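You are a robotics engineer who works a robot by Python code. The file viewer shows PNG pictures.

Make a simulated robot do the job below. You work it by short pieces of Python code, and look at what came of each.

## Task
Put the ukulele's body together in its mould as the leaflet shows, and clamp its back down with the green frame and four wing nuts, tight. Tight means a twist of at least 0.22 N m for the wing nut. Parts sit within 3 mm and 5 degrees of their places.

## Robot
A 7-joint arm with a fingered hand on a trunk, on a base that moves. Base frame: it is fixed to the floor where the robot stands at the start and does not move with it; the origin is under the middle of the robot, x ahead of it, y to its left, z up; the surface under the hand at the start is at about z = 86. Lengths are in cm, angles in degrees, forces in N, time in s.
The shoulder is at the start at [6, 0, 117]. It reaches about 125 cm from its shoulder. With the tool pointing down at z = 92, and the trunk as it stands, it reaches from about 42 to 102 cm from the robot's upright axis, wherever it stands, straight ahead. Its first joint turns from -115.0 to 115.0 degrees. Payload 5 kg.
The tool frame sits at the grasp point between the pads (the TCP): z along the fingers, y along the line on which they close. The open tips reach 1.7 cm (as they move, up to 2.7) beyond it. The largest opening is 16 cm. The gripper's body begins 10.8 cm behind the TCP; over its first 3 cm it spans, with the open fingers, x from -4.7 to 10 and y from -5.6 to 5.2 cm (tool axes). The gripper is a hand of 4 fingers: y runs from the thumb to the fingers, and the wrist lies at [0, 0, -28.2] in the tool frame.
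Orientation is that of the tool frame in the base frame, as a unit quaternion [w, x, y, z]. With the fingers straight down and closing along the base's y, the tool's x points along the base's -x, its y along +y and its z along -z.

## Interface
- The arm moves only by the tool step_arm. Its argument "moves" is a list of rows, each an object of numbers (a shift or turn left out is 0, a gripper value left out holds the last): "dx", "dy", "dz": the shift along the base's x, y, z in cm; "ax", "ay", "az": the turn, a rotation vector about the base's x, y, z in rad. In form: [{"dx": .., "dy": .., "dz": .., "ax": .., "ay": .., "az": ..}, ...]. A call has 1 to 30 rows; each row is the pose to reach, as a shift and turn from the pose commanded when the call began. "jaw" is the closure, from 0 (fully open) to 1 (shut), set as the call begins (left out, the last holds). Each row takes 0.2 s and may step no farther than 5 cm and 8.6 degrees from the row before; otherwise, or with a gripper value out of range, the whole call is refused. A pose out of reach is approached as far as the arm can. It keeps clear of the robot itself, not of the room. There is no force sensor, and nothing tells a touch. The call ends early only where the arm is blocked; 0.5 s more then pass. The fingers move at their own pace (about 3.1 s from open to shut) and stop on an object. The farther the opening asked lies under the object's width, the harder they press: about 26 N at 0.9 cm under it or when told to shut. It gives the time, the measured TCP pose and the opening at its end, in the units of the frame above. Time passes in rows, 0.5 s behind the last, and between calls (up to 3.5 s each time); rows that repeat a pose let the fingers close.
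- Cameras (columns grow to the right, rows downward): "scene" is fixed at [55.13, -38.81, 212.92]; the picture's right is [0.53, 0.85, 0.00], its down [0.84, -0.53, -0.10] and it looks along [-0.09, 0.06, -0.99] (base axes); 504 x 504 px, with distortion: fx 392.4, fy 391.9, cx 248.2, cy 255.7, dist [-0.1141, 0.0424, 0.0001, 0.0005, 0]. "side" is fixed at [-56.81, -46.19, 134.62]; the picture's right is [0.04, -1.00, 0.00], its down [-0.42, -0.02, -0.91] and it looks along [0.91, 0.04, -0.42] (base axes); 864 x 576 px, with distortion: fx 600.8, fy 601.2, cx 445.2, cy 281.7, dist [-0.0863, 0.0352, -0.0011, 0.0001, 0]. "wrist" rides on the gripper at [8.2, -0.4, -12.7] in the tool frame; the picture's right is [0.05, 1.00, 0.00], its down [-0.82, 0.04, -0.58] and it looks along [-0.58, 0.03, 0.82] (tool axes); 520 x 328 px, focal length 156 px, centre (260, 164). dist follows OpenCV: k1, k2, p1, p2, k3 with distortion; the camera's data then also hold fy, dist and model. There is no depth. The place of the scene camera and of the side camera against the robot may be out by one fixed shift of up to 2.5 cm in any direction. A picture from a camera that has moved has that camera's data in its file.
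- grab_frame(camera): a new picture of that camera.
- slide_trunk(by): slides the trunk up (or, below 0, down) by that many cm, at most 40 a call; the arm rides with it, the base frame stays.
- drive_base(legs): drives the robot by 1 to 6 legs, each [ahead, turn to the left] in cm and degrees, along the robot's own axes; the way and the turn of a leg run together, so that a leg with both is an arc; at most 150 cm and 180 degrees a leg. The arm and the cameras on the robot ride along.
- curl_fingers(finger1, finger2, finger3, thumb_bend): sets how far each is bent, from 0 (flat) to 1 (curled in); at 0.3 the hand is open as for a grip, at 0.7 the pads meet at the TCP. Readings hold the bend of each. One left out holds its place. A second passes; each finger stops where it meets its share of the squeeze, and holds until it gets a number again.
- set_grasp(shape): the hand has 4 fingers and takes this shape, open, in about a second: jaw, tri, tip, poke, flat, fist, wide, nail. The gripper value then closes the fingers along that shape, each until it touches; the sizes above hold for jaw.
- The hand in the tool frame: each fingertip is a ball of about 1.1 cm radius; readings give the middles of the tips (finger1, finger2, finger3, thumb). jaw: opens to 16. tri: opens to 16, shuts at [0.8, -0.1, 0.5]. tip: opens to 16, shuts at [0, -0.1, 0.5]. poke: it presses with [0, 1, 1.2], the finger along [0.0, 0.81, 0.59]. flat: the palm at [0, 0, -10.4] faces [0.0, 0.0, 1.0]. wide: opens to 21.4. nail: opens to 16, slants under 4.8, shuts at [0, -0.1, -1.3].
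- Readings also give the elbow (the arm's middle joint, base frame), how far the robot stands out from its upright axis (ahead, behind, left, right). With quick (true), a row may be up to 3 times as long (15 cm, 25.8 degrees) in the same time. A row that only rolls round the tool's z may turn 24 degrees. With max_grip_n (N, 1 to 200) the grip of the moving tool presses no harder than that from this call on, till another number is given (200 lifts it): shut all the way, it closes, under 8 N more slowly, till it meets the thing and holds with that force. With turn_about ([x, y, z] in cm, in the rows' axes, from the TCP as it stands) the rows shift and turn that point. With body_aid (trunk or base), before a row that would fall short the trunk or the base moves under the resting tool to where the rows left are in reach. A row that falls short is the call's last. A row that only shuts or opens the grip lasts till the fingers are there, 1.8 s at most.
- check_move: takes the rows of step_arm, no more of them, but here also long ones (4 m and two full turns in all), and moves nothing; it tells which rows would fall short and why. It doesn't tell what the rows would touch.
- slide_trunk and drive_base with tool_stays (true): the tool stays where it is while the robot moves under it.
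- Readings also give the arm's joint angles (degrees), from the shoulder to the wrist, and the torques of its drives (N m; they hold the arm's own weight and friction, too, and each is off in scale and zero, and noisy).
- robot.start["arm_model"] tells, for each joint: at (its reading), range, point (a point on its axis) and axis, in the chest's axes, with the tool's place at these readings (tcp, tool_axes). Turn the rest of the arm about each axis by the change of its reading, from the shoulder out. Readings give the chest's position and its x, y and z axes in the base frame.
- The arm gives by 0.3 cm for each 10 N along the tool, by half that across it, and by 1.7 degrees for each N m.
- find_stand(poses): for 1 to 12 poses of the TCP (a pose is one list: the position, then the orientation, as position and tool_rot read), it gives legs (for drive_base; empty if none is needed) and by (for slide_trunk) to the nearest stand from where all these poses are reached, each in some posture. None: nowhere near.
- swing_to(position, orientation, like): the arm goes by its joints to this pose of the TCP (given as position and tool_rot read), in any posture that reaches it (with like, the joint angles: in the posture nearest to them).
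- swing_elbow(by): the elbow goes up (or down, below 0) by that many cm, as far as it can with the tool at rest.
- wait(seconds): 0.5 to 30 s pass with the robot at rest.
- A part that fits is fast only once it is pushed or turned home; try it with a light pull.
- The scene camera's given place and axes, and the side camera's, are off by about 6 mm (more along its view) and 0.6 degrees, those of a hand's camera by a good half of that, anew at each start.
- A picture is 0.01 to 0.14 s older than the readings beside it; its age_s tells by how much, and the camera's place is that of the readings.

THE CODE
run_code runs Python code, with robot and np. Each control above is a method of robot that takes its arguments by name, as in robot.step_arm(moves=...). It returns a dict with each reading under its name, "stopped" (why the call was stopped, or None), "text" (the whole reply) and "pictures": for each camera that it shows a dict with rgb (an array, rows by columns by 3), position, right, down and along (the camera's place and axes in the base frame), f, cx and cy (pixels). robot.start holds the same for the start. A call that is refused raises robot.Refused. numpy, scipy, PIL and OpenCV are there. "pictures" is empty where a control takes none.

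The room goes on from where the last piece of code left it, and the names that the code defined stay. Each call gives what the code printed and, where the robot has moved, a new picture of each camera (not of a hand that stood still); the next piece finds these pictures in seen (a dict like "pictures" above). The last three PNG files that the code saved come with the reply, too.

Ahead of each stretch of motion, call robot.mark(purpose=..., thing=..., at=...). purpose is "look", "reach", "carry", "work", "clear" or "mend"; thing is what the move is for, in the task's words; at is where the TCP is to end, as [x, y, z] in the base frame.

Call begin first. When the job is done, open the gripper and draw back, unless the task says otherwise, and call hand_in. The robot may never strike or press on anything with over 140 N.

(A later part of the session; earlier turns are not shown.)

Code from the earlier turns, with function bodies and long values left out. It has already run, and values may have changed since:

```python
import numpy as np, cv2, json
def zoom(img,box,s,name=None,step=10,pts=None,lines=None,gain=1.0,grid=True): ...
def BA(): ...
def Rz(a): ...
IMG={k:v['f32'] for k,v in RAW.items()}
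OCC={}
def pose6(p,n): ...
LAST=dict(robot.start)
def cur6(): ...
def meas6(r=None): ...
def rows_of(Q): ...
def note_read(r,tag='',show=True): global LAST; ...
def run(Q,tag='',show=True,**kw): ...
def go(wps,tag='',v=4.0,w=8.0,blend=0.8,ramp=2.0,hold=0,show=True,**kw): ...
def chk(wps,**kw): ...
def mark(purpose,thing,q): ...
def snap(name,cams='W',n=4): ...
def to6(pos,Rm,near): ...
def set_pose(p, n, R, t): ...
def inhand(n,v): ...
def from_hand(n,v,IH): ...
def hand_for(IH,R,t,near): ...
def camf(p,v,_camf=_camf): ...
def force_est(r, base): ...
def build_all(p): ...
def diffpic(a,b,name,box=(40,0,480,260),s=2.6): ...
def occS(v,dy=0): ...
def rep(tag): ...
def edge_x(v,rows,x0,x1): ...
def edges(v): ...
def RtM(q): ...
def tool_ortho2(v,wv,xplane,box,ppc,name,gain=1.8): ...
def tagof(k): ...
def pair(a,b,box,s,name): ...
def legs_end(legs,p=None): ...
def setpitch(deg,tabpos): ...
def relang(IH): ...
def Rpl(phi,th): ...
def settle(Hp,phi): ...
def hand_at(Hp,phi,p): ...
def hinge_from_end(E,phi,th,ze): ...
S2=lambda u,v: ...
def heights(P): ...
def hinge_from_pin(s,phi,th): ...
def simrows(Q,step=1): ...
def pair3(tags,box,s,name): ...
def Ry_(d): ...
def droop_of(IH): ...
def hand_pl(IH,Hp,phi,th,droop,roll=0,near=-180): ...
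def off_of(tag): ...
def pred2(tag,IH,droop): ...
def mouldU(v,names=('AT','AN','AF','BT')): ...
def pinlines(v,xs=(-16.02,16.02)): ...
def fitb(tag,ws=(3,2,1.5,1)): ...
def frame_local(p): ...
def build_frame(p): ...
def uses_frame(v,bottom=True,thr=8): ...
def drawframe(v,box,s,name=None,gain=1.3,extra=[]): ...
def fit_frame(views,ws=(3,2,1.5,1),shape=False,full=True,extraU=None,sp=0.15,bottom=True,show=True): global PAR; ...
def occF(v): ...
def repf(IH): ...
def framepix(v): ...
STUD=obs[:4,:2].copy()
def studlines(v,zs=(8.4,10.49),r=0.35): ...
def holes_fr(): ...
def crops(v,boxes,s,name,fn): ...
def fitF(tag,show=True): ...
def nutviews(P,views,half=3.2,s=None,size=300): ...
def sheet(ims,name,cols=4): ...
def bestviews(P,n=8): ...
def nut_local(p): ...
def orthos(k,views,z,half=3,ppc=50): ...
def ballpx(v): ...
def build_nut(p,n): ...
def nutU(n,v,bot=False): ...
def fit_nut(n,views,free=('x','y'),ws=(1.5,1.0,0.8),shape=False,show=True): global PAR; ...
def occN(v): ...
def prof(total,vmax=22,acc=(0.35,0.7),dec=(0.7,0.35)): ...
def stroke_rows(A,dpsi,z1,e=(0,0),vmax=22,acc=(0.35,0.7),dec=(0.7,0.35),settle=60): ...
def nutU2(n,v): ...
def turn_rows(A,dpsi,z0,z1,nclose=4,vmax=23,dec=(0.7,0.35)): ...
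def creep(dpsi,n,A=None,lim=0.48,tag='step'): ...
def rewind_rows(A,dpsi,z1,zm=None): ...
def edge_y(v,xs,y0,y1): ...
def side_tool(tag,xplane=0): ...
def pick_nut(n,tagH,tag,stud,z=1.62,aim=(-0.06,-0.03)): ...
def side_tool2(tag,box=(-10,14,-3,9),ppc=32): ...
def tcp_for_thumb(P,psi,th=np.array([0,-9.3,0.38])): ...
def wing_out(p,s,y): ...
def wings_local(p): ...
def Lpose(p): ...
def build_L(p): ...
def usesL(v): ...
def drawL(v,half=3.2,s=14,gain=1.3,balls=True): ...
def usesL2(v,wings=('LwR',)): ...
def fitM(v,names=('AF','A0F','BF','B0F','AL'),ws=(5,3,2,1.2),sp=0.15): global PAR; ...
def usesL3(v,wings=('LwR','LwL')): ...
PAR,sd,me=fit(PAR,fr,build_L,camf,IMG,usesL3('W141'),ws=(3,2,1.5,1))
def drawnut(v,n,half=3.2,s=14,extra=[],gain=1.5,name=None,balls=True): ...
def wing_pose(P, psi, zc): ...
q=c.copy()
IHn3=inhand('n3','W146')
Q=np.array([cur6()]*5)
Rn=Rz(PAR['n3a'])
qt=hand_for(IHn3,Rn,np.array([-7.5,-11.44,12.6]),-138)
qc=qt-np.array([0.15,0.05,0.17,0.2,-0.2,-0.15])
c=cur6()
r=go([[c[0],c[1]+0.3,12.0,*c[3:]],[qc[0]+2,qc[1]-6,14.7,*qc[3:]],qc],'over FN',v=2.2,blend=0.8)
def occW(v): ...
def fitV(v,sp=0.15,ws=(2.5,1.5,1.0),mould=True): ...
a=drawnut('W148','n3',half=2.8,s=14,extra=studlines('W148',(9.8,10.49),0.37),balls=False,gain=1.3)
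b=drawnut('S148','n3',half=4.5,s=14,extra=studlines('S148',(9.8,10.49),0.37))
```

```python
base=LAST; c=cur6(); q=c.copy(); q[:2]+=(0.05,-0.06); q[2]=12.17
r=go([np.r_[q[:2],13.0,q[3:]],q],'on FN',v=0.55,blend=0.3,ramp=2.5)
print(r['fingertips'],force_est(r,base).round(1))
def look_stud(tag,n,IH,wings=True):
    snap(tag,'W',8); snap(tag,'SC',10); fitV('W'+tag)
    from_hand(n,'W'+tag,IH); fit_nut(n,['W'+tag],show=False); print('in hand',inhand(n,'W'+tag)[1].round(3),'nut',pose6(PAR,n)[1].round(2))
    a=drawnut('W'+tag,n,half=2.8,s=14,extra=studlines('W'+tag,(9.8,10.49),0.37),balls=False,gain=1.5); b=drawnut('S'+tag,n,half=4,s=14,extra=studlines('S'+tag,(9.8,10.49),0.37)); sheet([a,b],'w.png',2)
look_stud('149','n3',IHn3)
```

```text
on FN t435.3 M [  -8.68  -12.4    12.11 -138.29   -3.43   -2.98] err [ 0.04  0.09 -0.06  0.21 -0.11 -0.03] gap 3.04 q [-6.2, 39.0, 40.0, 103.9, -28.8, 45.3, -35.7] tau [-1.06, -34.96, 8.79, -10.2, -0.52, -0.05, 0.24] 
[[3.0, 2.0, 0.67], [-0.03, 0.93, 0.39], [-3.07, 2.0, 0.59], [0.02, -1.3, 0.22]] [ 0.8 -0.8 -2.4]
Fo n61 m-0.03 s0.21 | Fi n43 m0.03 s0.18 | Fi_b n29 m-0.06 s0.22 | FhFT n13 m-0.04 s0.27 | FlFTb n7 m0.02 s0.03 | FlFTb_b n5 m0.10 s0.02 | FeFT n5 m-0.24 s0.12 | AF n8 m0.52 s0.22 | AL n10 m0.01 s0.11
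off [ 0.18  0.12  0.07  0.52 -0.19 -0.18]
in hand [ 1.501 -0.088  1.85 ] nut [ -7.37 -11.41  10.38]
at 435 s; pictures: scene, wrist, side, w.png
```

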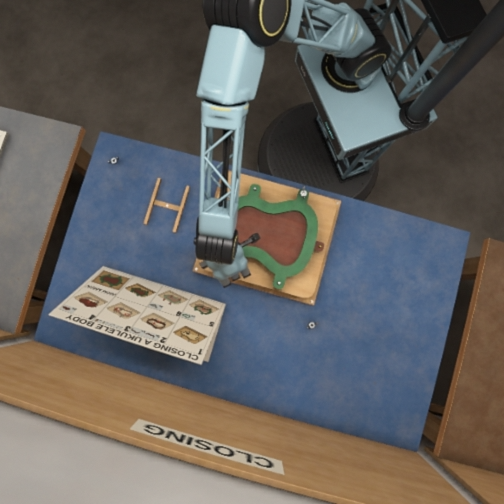

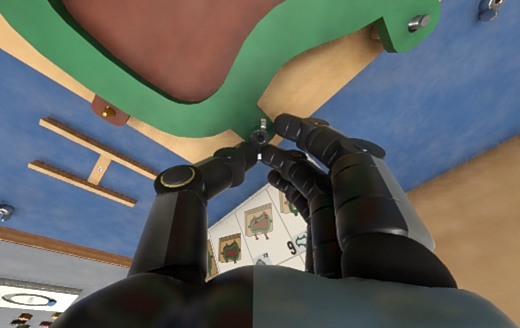

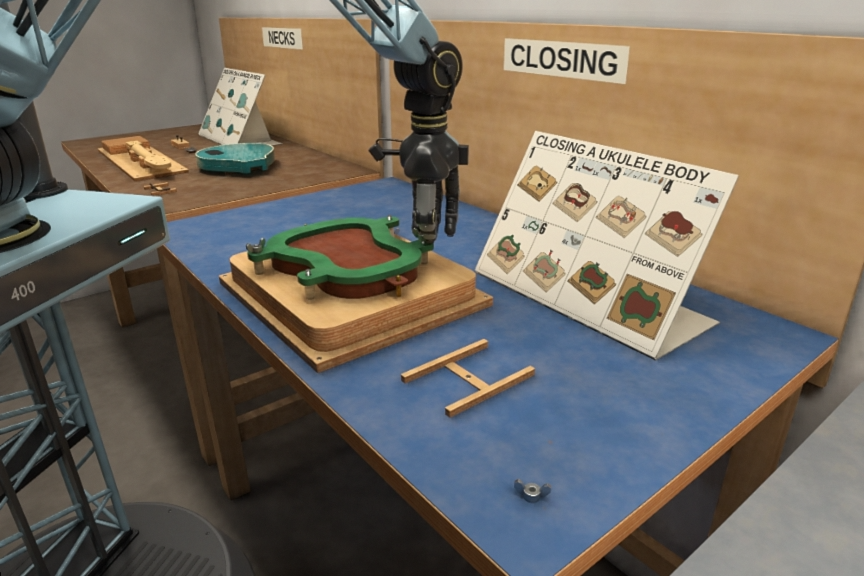

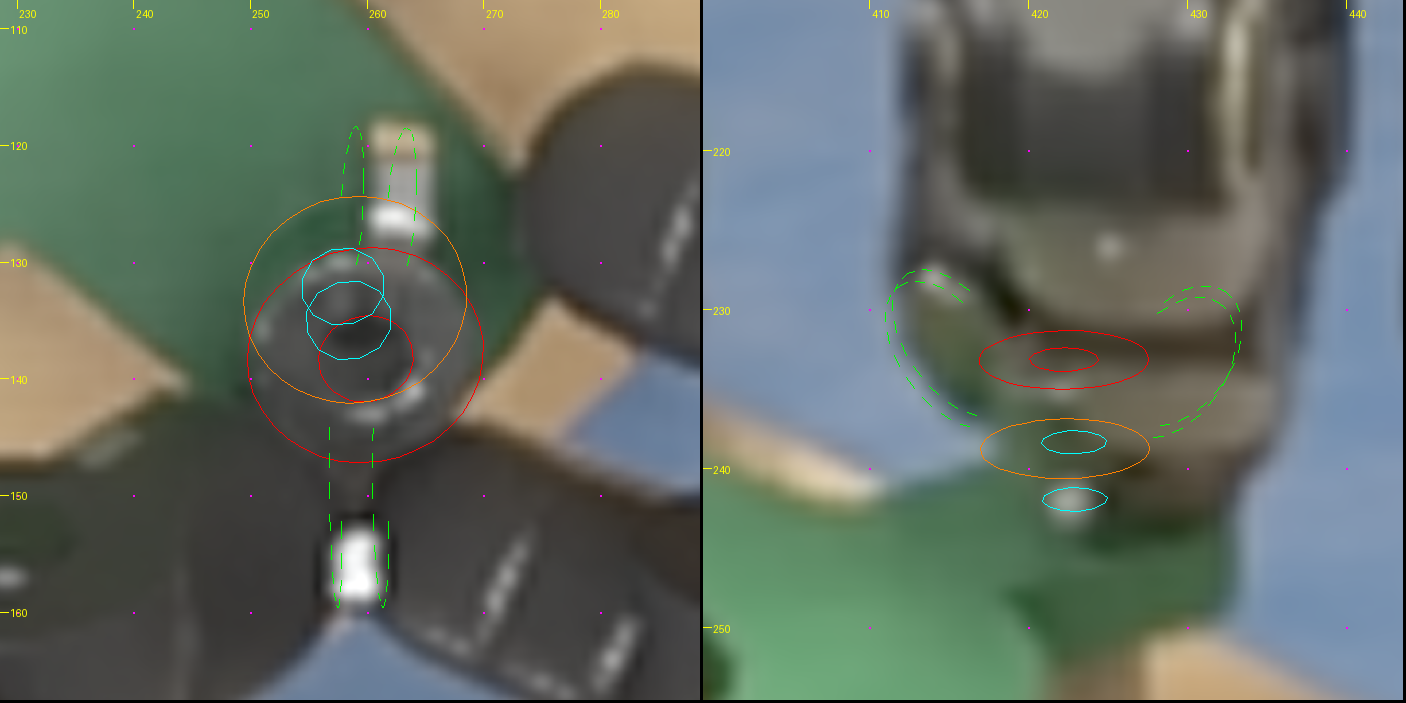

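```python
def orbit_rows(IH,dpsi,dz0,dz1,shift=(0,0),vmax=8.4):
    c=cur6(); R0=RtM(c); P=c[:3]+R0@IH[1]
    s=prof(dpsi,vmax,acc=(0.0,0.25,0.6),dec=(0.6,)); Q=[]
    for i,a in enumerate(s):
        R_=Rz(np.radians(a))@R0; k=min(1,(i+1)/3)
        Pn=P+np.r_[np.array(shift)*k,dz0*k+dz1*a/dpsi]
        Q.append(to6(Pn-R_@IH[1],R_,c[3]+a))
    return np.array(Q),P
IHn3=inhand('n3','W149')
Q,P=orbit_rows(IHn3,-178,-0.17,-0.1,(-0.03,0.0)); print(len(Q),P.round(2),Q[-1].round(2)); print(robot.check_move(moves=rows_of(Q))['text'].split('\n')[0])
mark('work','wing nut',Q[-1])
r=run(Q,'start FN'); print(r['fingertips'],r["joints allow a turn about the tool's z of"])
look_stud('150','n3',IHn3)
```

```text
24 [ -7.55 -11.53  10.32] [  -6.46  -10.54   11.9  -316.49    3.22    3.07]
every row is in reach
start FN t440.4 M [  -6.48  -10.4    11.98 -316.67    3.5     3.27] err [-0.03  0.14  0.08 -0.17  0.29  0.2 ] gap 2.97 q [-47.2, 33.0, -8.7, 104.0, 1.2, 46.0, 122.1] tau [-0.32, -33.07, -0.32, -10.87, -0.63, -0.06, 0.16] 
[[3.0, 2.0, 0.67], [0.04, 1.0, 0.47], [-3.07, 2.0, 0.59], [0.04, -1.26, 0.18]] [100.0, -340.0]
Fo n18 m-0.29 s0.26 | Fi n79 m0.06 s0.14 | Fi_b n59 m-0.11 s0.10 | FhNT n6 m-0.67 s0.19 | FlNTb n5 m-0.02 s0.02 | AF n14 m0.13 s0.09 | AL n15 m0.18 s0.21
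off [ 0.07 -0.    0.25  0.24  0.23  0.01]
in hand [ 1.439 -0.049  1.853] nut [ -7.49 -11.46  10.3 ]
at 440 s; pictures: scene, wrist, side, w.png
```

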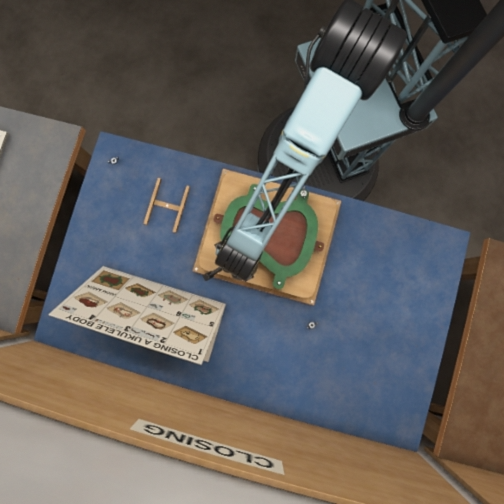

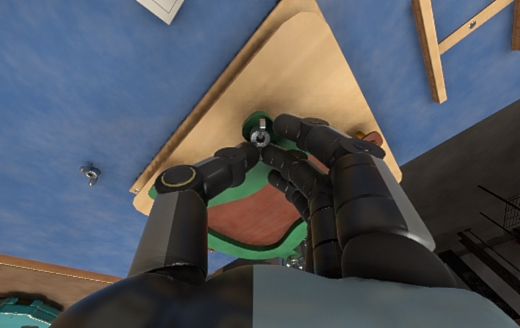

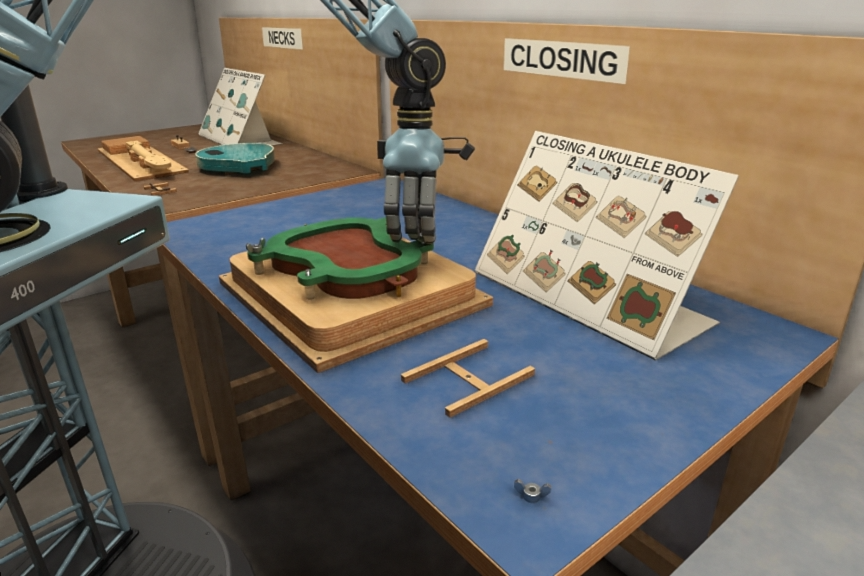

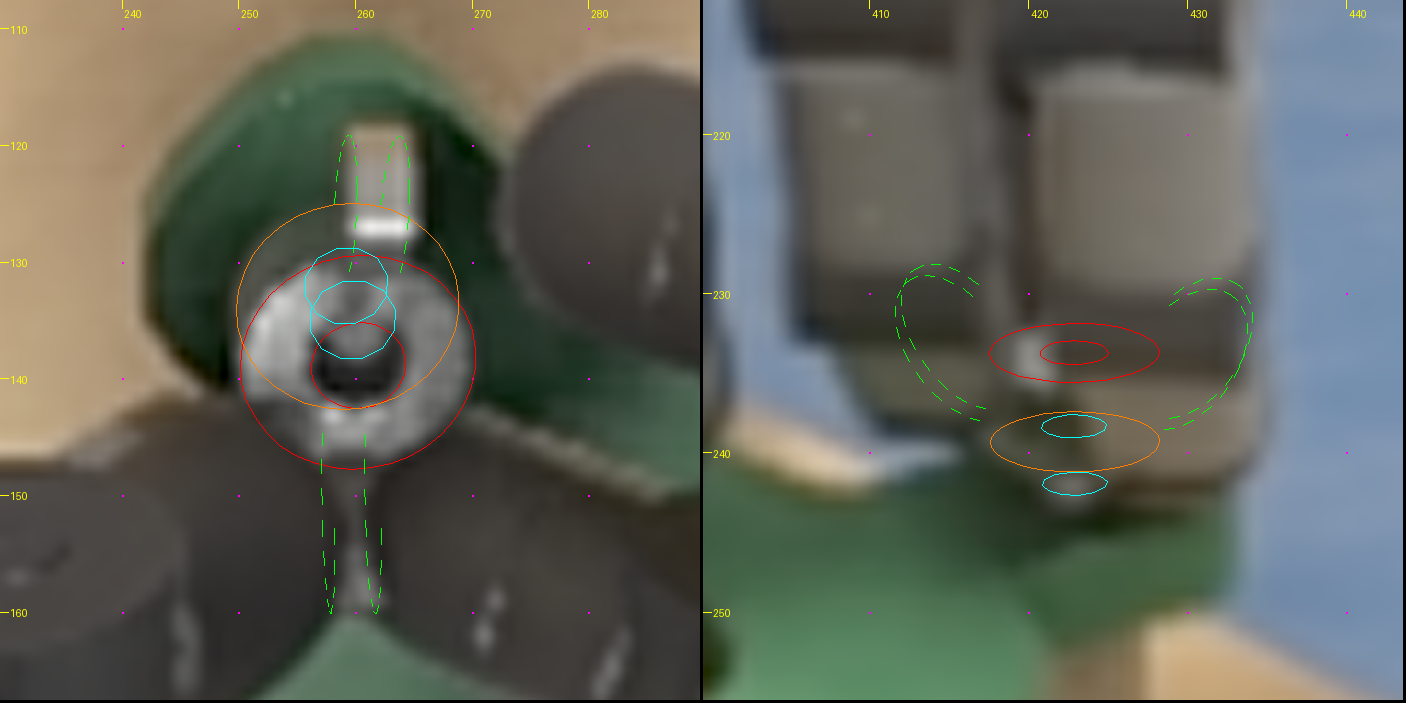

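```python
def rewind_from_wing(A,psi1,z1=11.98,zm=12.08):
    c=cur6(); Q=[c.copy()]
    for k,a in zip((0.1,0.35,0.7,1.0),(0,3,9,16)):
        q=c+(np.r_[A,zm,c[3],0,0]-c)*k; q[3]=c[3]+a; Q.append(q)
    s=prof(psi1-Q[-1][3],23.5,acc=(0.6,0.85)); Q2=np.array([Q[-1]]*len(s)); Q2[:,3]+=s; Q2[-3:,2]=np.linspace(zm,z1,4)[1:]
    return np.vstack([Q,Q2])
A=(-7.66,-11.5)
r=run(rewind_from_wing(A,5),'rewind1',jaw=0.755)
def look_nut(tag,n,stud,ang,z):
    snap(tag,'W',8); snap(tag,'SC',10); fitV('W'+tag)
    set_pose(PAR,n,Rz(np.radians(ang)),np.r_[stud,z]); print('nut in hand',inhand(n,'W'+tag)[1].round(2))
    a=drawnut('W'+tag,n,half=3,s=14,balls=False,gain=1.5); b=drawnut('S'+tag,n,half=3,s=14); sheet([a,b],'w.png',2)
look_nut('151','n3',STUD[1],41.5,10.27)
```

```text
rewind1 t446.3 M [ -7.62 -11.45  11.92   5.12   0.18   0.18] err [ 0.04  0.05 -0.06  0.12  0.18  0.18] gap 5.26 q [6.3, 53.8, 66.3, 104.0, -56.4, 62.9, -157.0] tau [-0.72, -35.55, 13.77, -6.39, -0.7, 0.38, 0.18] 
Fo n55 m-0.12 s0.21 | Fo_b n15 m-0.45 s0.18 | Fi n51 m0.10 s0.19 | Fi_b n27 m-0.10 s0.21 | FhNN n15 m-0.23 s0.24 | FlNNa n6 m-0.05 s0.18 | FlNNb n7 m-0.04 s0.11 | FhFT n14 m-0.51 s0.54 | FlFTa n7 m0.10 s0.23 | FlFTb n7 m0.13 s0.20 | FlFTb_b n7 m0.14 s0.22 | FeFT n5 m-0.23 s0.03 | AN n5 m-0.15 s0.07 | AF n8 m0.39 s0.10 | AL n23 m-0.15 s0.40
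off [ 0.19 -0.05  0.12  0.44 -0.06  0.35]
nut in hand [0.   0.12 1.83]
at 446 s; pictures: scene, wrist, side, w.png
```

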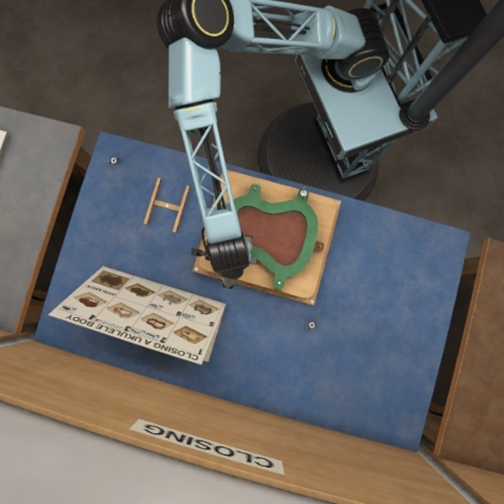

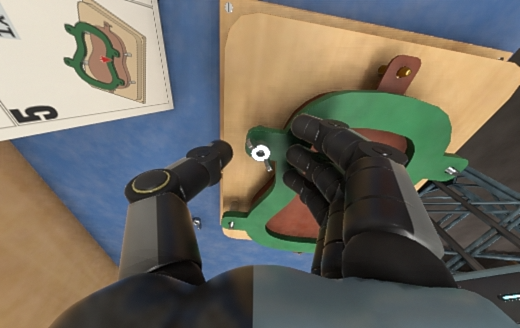

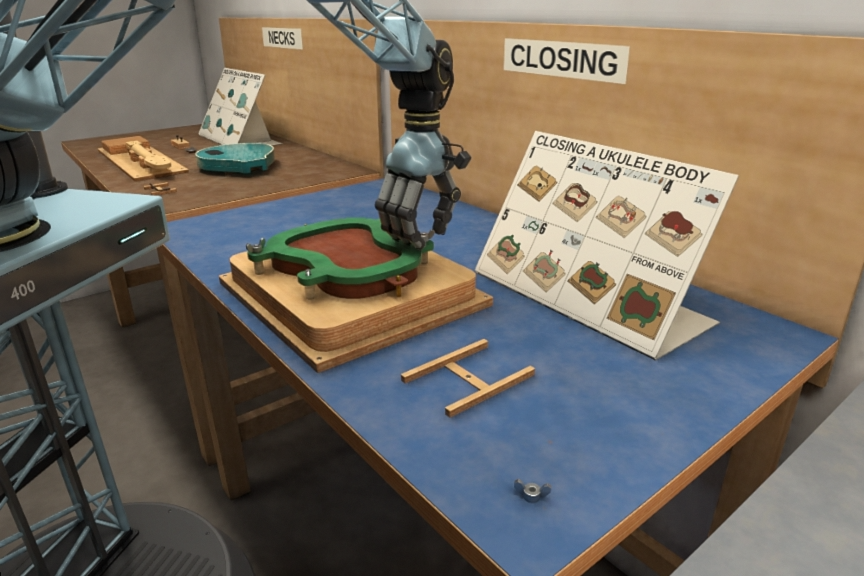

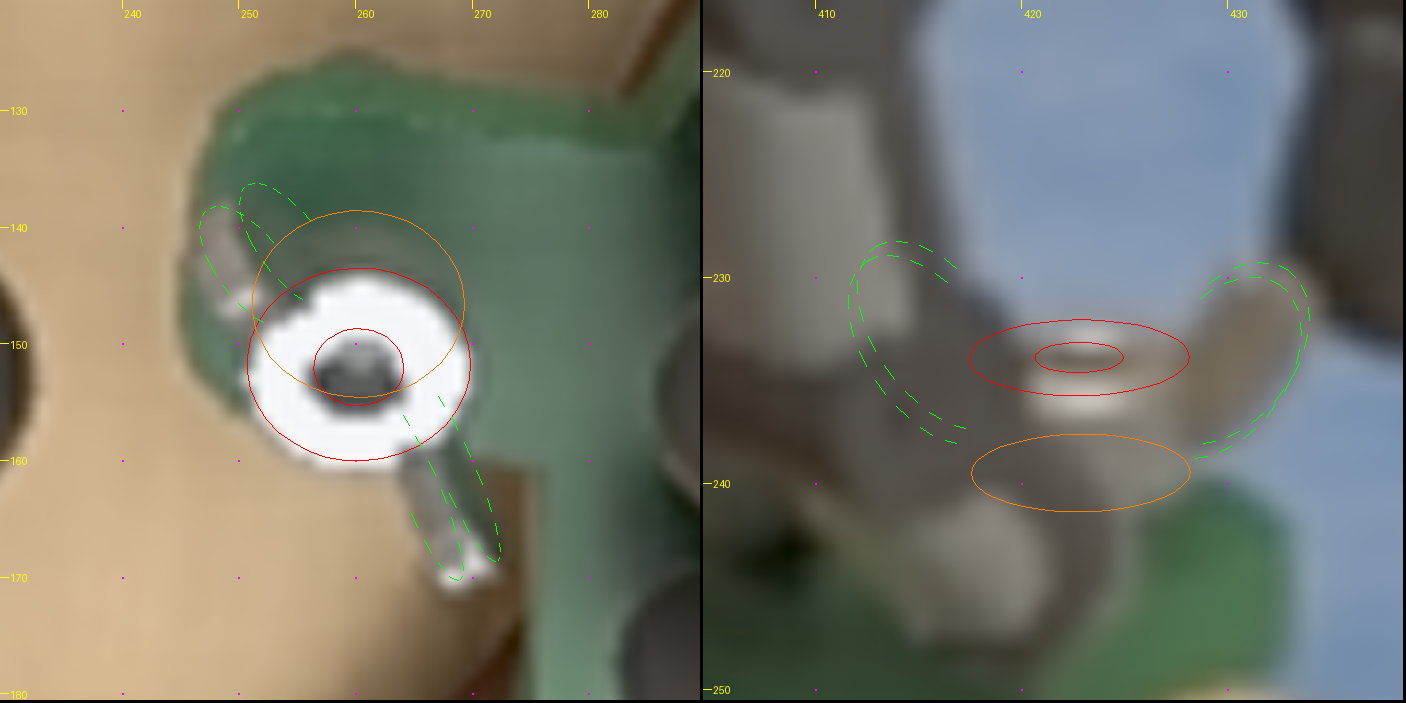

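```python
A=(-7.62,-11.46)
def cycle(A,z=11.92,d=370):
    Q=turn_rows(A,-d,z+0.03,z); ck=robot.check_move(moves=rows_of(Q))['text'].split('\n')[0]; assert 'every row' in ck,ck
    r=run(Q,'turn',jaw=0.925,max_grip_n=15)
    assert r['joint torques'][6]<0.45
    r=run(rewind_rows(A,d,z+0.06,z+0.16),'rewind',jaw=0.755)
cycle(A)
look_nut('152','n3',STUD[1],41.5,10.145)
for v in('S151','S152'): print(v,edge_y(v,[421,422,423,424,425],228,237).round(2))
```

```text
turn t452.4 M [  -7.71  -11.3    12.04 -365.08   -0.09   -0.21] err [-0.09  0.16  0.12 -0.08 -0.09 -0.21] gap 1.48 q [-51.9, 33.8, -18.3, 104.1, 14.8, 44.5, 157.6] tau [-0.18, -33.64, -4.49, -8.59, -1.05, 0.76, 0.23] 
rewind t457.8 M [ -7.74 -11.41  11.99   5.12   0.29   0.15] err [-0.12  0.05  0.01  0.12  0.29  0.15] gap 5.18 q [6.8, 54.3, 67.1, 104.1, -56.9, 63.6, -156.8] tau [-0.56, -34.97, 14.03, -6.25, -0.55, 0.41, 0.29] 
Fo n57 m-0.11 s0.22 | Fo_b n15 m-0.42 s0.12 | Fi n50 m0.05 s0.18 | Fi_b n25 m-0.10 s0.25 | FhNN n15 m0.07 s0.82 | FlNNa n7 m-0.15 s0.28 | FlNNb n7 m0.07 s0.22 | FhFT n14 m-0.29 s0.80 | FlFTa n7 m0.13 s0.22 | FlFTb n7 m0.25 s0.17 | FlFTb_b n7 m0.11 s0.06 | FeFT n5 m-0.22 s0.04 | AN n5 m-0.34 s0.03 | AF n8 m0.58 s0.27 | AL n24 m-0.16 s0.35
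off [ 0.03  0.1   0.24  0.4  -0.03  0.31]
nut in hand [-0.09 -0.08  2.07]
S151 [231.55 231.5  231.4  231.4  231.5 ]
S152 [232.15 232.15 232.1  232.1  232.15]
at 458 s; pictures: scene, wrist, side, w.png
```

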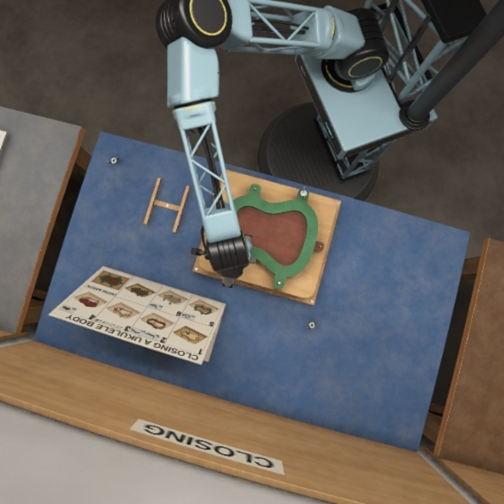

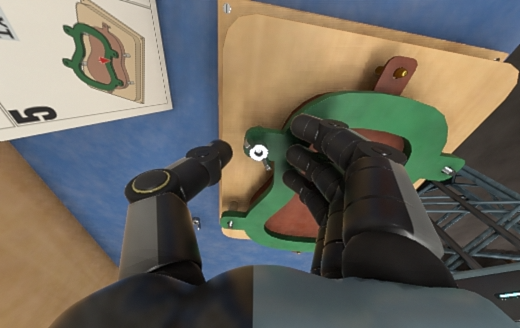

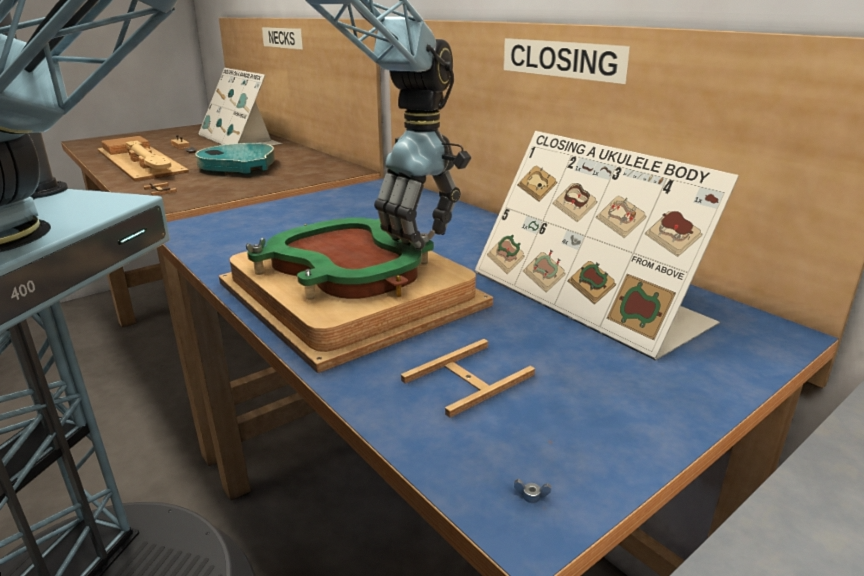

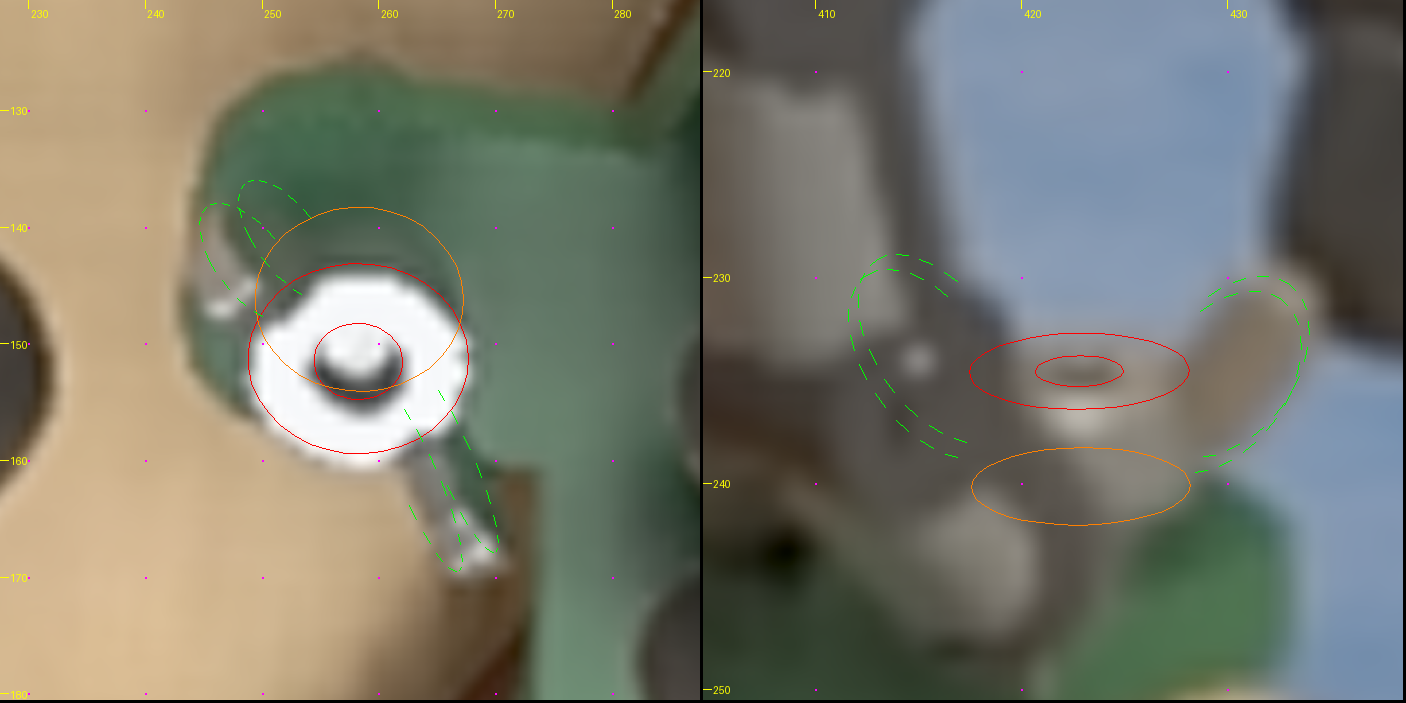

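```python
cycle(A,z=11.9)
snap('153','W',4)
cycle(A,z=11.88)
look_nut('154','n3',STUD[1],43,9.895)
for v in('S152','S154'): print(v,edge_y(v,[421,422,423,424,425],228,237).round(2))
sheet([zoom(IMG[v],(243,133,276,173),15,None,gain=1.0,step=5) for v in('W131','W153','W154')],'a.png',3)
```

```text
turn t464.2 M [  -7.65  -11.44   11.96 -365.3     0.27   -0.24] err [-0.03  0.02  0.06 -0.3   0.27 -0.24] gap 1.58 q [-51.9, 34.0, -18.2, 103.8, 14.6, 44.7, 158.1] tau [0.1, -34.1, -4.09, -10.26, -1.21, 0.16, 0.09] 
rewind t469.6 M [ -7.68 -11.43  12.03   5.37   0.29   0.15] err [-0.06  0.03  0.07  0.37  0.29  0.15] gap 5.34 q [6.8, 54.3, 67.2, 104.0, -56.9, 63.6, -156.9] tau [-1.09, -34.58, 13.26, -7.65, -0.41, 0.48, 0.23] 
turn t475.8 M [  -7.8   -11.2    11.91 -364.94    0.42   -0.18] err [-0.18  0.26  0.03  0.06  0.42 -0.18] gap 1.73 q [-51.8, 34.0, -18.1, 103.8, 14.4, 44.9, 157.8] tau [0.72, -34.13, -3.18, -10.4, -1.27, 0.4, 0.23] 
rewind t481.3 M [ -7.56 -11.44  12.07   4.96   0.14   0.07] err [ 0.06  0.02  0.13 -0.04  0.14  0.07] gap 5.35 q [6.8, 54.4, 67.2, 104.0, -56.9, 63.6, -156.7] tau [-1.16, -33.73, 13.91, -7.06, -0.53, 0.45, 0.21] 
Fo n55 m-0.14 s0.26 | Fo_b n14 m-0.42 s0.12 | Fi n51 m0.03 s0.15 | Fi_b n27 m-0.09 s0.24 | FhNN n16 m-0.06 s0.71 | FlNNa n7 m-0.18 s0.25 | FlNNb n7 m-0.05 s0.13 | FeNN n5 m0.00 s0.09 | FhFT n13 m-0.34 s0.50 | FlFTa n7 m0.08 s0.30 | FlFTb n7 m0.12 s0.17 | FlFTb_b n7 m0.10 s0.24 | FeFT n5 m-0.04 s0.00 | AN n5 m-0.20 s0.03 | AF n8 m0.58 s0.31 | AL n25 m-0.14 s0.31
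off [ 0.13  0.02  0.3   0.25 -0.11  0.21]
nut in hand [0.   0.01 2.34]
S152 [232.15 232.15 232.1  232.1  232.15]
S154 [233.35 233.45 233.5  233.55 233.7 ]
at 481 s; pictures: scene, wrist, side, w.png, a.png
```

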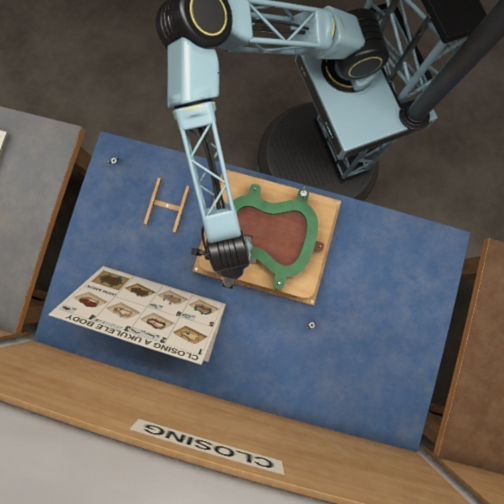

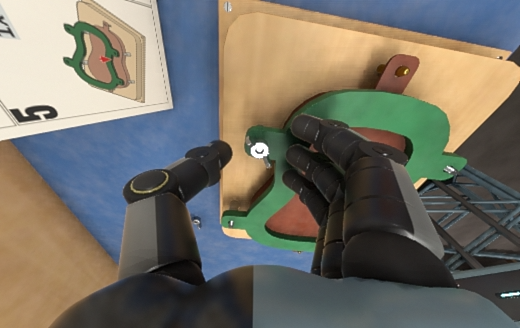

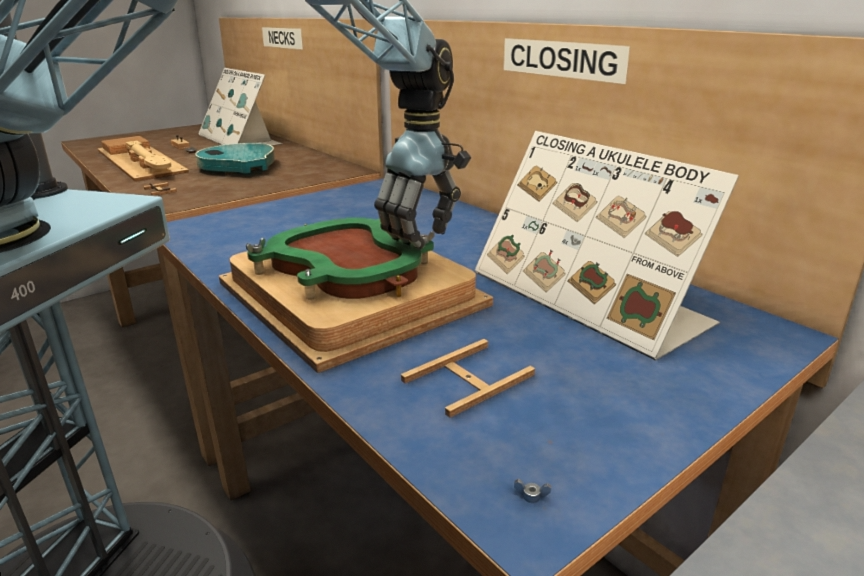

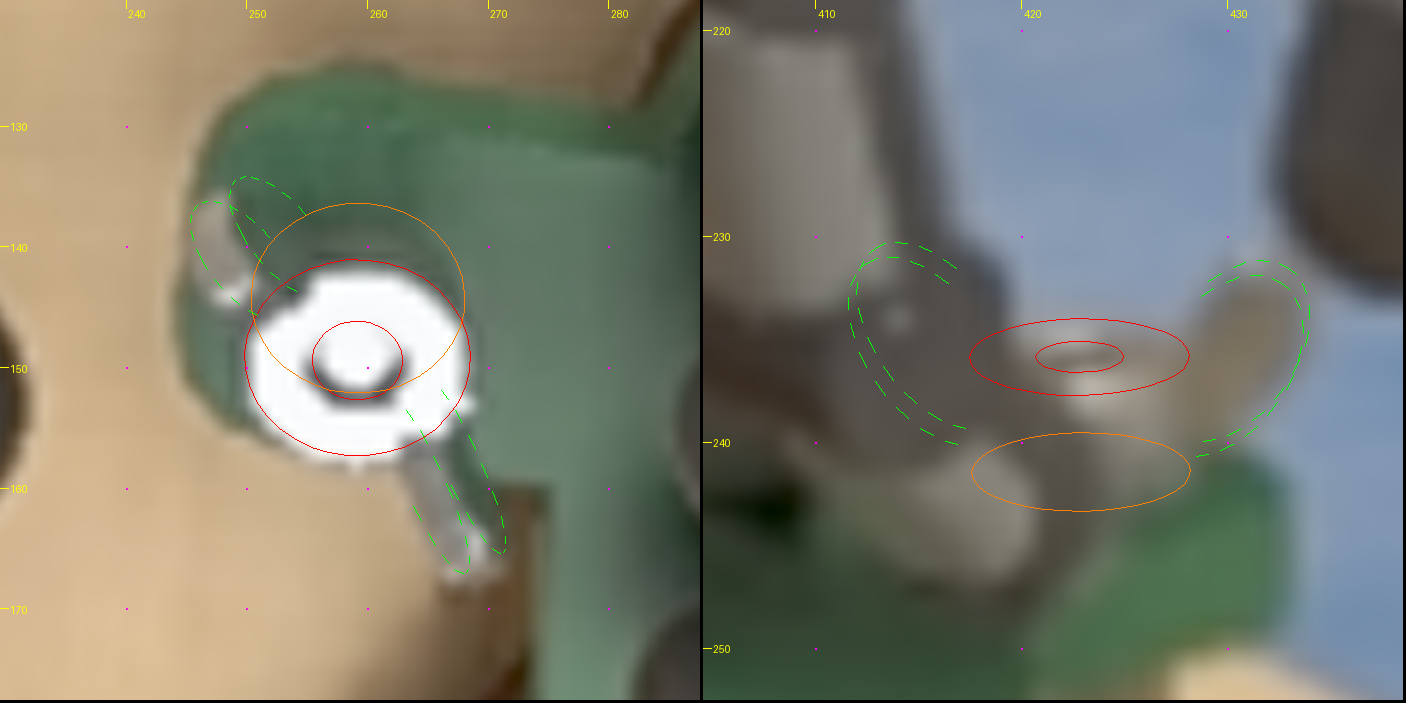

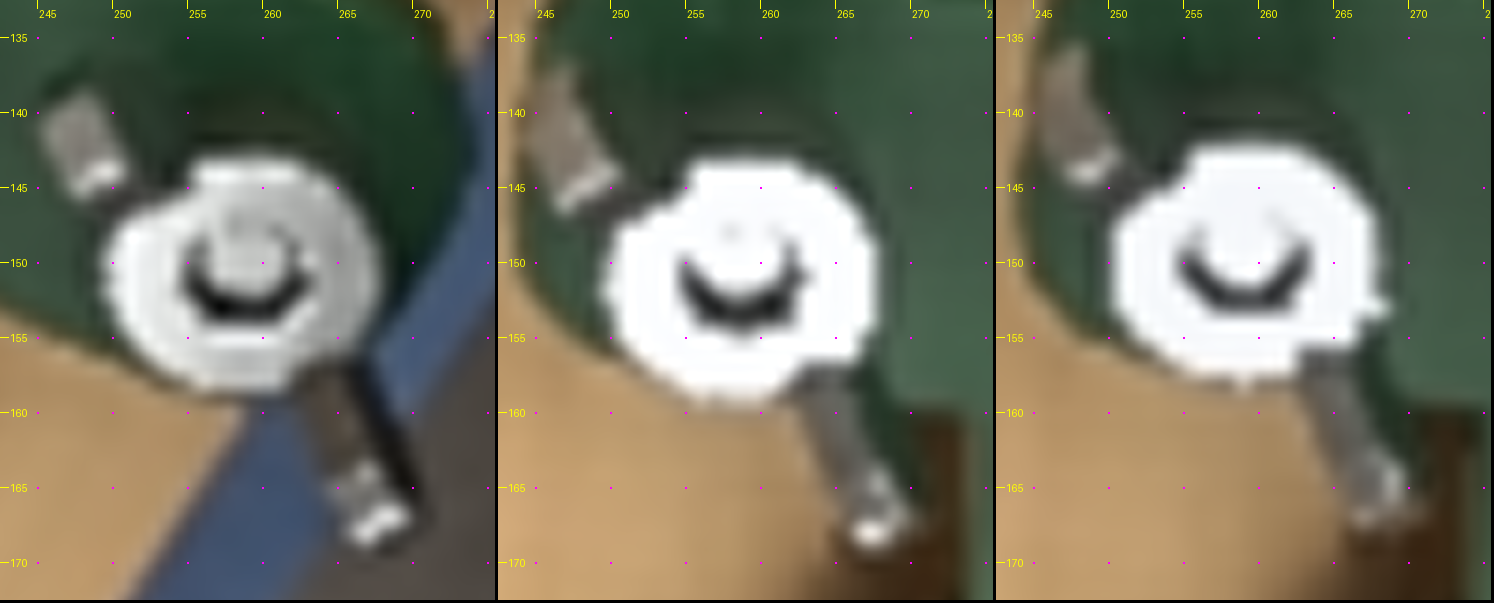

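```python
def tighten(A,first,z0,z1,nmax,step=20):
    r=run(turn_rows(A,-first,z0,z1),'last turn',jaw=0.93,max_grip_n=20)
    for i in range(nmax):
        t7=LAST['joint torques'][6]; lag=(meas6()-cur6())[3]
        if t7>0.5:
            rs=[t7]+[robot.wait(seconds=0.5)['joint torques'][6] for k in range(2)]; print('held',rs,'twist %.2f'%(np.mean(rs)-0.19))
            if np.mean(rs)>0.55: return True
        creep(-step if t7<0.4 else -12,1,lim=9)
    return LAST['joint torques'][6]>0.55
ok=tighten(A,200,11.87,11.8,8); print(ok)
snap('155','W',8); snap('155','SC',6)
zoom(IMG['W155'],(225,120,295,185),12,'w.png',gain=1.8)
```

```text
last turn t486.1 M [  -7.63  -11.51   11.91 -194.84   -0.16   -0.3 ] err [-0.01 -0.05  0.11  0.16 -0.16 -0.3 ] gap 1.45 q [-20.0, 34.8, 23.8, 104.2, -18.8, 44.8, 15.1] tau [-0.54, -33.71, 5.25, -10.03, -0.59, 0.22, 0.2] 
psi -215.0 err [ 0.02 -0.02  0.1   0.1  -0.07 -0.09] j7 32.3 tau [-1.48, -34.13, 5.17, -10.02, -0.39, 0.27, 0.15] gap 1.5 [-0.02, 1.75, 0.71] [0.02, -2.02, 0.45]
psi -235.0 err [-0.   -0.    0.11  0.01 -0.17 -0.15] j7 48.8 tau [-0.91, -33.7, 2.93, -10.22, -0.53, 0.22, 0.24] gap 1.51 [0.04, 1.89, 0.77] [0.02, -2.02, 0.45]
psi -255.0 err [ 0.01  0.09  0.15  0.34  0.16 -0.04] j7 65.4 tau [-0.46, -35.18, 2.31, -10.06, -0.35, 0.36, 0.29] gap 1.51 [0.04, 1.89, 0.77] [0.02, -2.02, 0.45]
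psi -275.0 err [-0.    0.1   0.16  0.73  0.02  0.26] j7 81.9 tau [-0.42, -35.18, -0.41, -9.64, -0.55, 0.76, 0.7] gap 1.51 [0.01, 1.95, 0.68] [-0.03, -2.18, 0.45]
held [0.7, 0.61, 0.56] twist 0.43
True
at 490 s; pictures: scene, wrist, side, w.png
```

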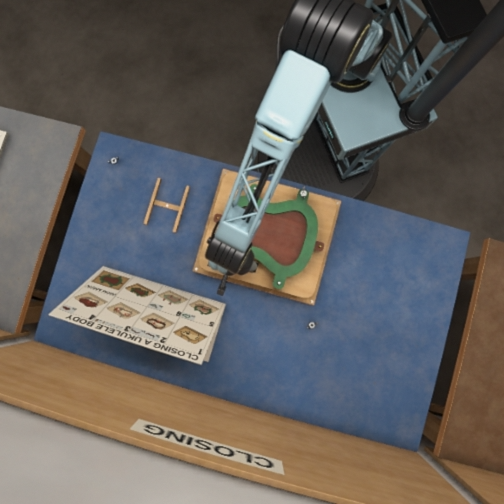

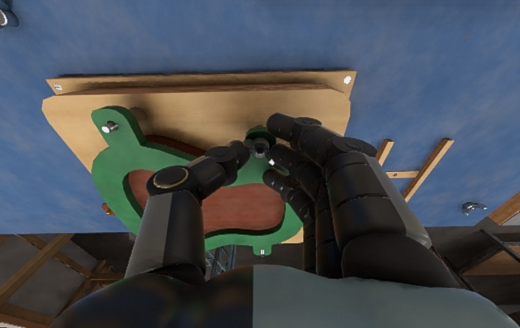

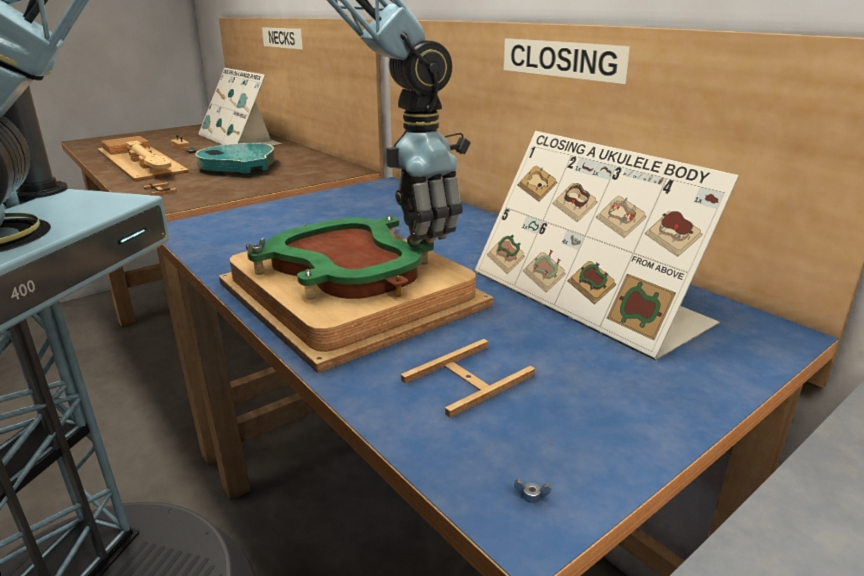

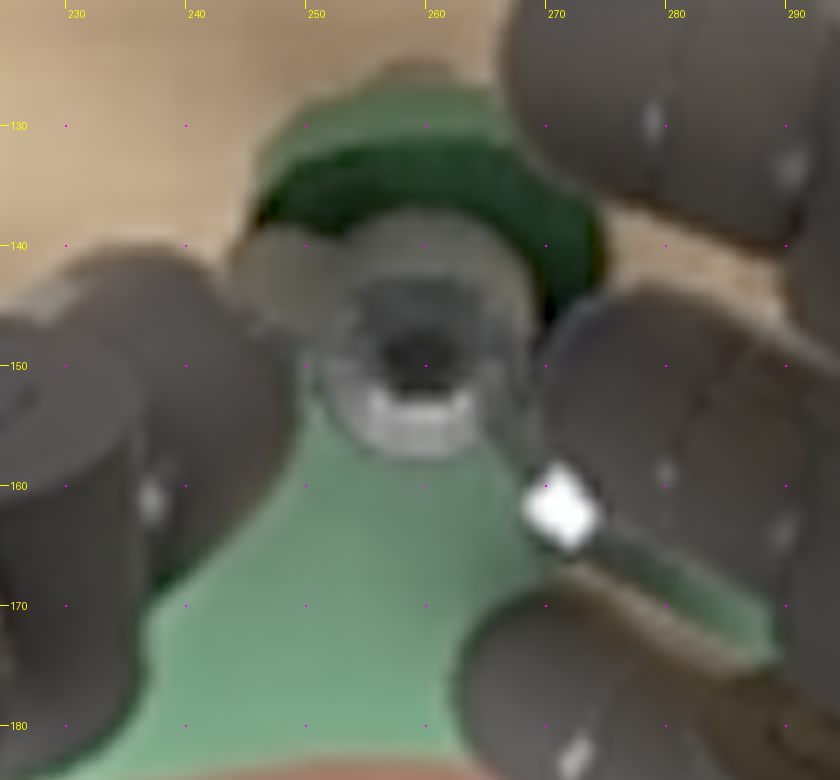

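```python
LEAN=np.radians(3.2)
def leave(jaw=0.84):
    c=cur6(); Q=np.array([c]*5); Q[:,2]+=[0.0,0.15,0.8,1.9,2.9]; Q[:,3]+=[2,6,13,21,29]
    mark('clear','wing nut',Q[-1]); return run(Q,'off nut',jaw=jaw)
r=leave()
set_pose(PAR,'n4',Rz(np.radians(42)),np.array([21.05,-23.55,0]))
q=wing_pose(pose6(PAR,'n4')[1],-138,1.35); qh=q-np.array([0.15,0.03,0.15,0.15,-0.15,-0.15]); qh[2]=4.5
mark('reach','wing nut',q)
Q=chk([[0,-15,15.2,-215,0,0],[18,-23.8,14.2,-145,qh[4],qh[5]],[qh[0],qh[1],10,*qh[3:]],qh],v=2.8,w=8.0,blend=0.7)
r=run(Q,'over n4',jaw=0.91,max_grip_n=15); print(r['fingertips'])
snap('156','W',8); snap('156','SC',6); fitM('W156',names=('AF','A0F','BF','B0F','AT','B0T')); fit_nut('n4',['W156'],ws=(2.5,1.5,1,0.8)); print(inhand('n4','W156')[1].round(3),off_of('156').round(2))
drawnut('W156','n4',half=4,s=18,name='w.png')
```

```text
off nut t491.8 M [  -7.75  -11.44   14.8  -246.04   -0.23    0.12] err [-0.13  0.02  0.1  -0.04 -0.23  0.12] gap 3.55 q [-28.4, 31.1, 12.6, 103.4, -8.8, 46.3, 58.0] tau [-1.75, -34.48, 3.23, -12.01, -0.66, 0.45, 0.23] 
18 rows: every row is in reach
over n4 t495.9 M [  19.86  -24.44    4.45 -138.12   -2.4    -2.18] err [ 0.1   0.12 -0.05  0.03 -0.17 -0.19] gap 1.98 q [-38.6, 52.3, 34.0, 87.3, -33.6, 47.9, -11.6] tau [-1.01, -40.92, 8.18, -9.43, -0.53, 0.21, 0.2] 
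[[3.03, 2.04, 0.56], [0.05, 1.96, 0.61], [-3.04, 2.01, 0.5], [-0.06, -2.18, 0.36]]
AF/W156 n19 m-0.04 s0.08 | A0F/W156 n25 m0.17 s0.15 | BF/W156 n21 m-0.55 s0.31 | B0F/W156 n20 m0.07 s0.25 | AT/W156 n5 m-0.09 s0.08 | B0T/W156 n6 m0.29 s0.35 | 
W156 hand [ 20.04 -24.51   4.72] read [ 19.86 -24.44   4.45] thumb [ 18.56 -22.94   4.22]
n4top/W156 n26 m-0.05 s0.11 | n4hole/W156 n37 m-0.04 s0.07 | 
{'n4x': (21.112, 0.006), 'n4y': (-23.7, 0.006)}
[ 1.321 -0.181  4.722] [ 0.27  0.06  0.22  0.07 -0.31 -0.55]
at 496 s; pictures: scene, wrist, side, w.png
```

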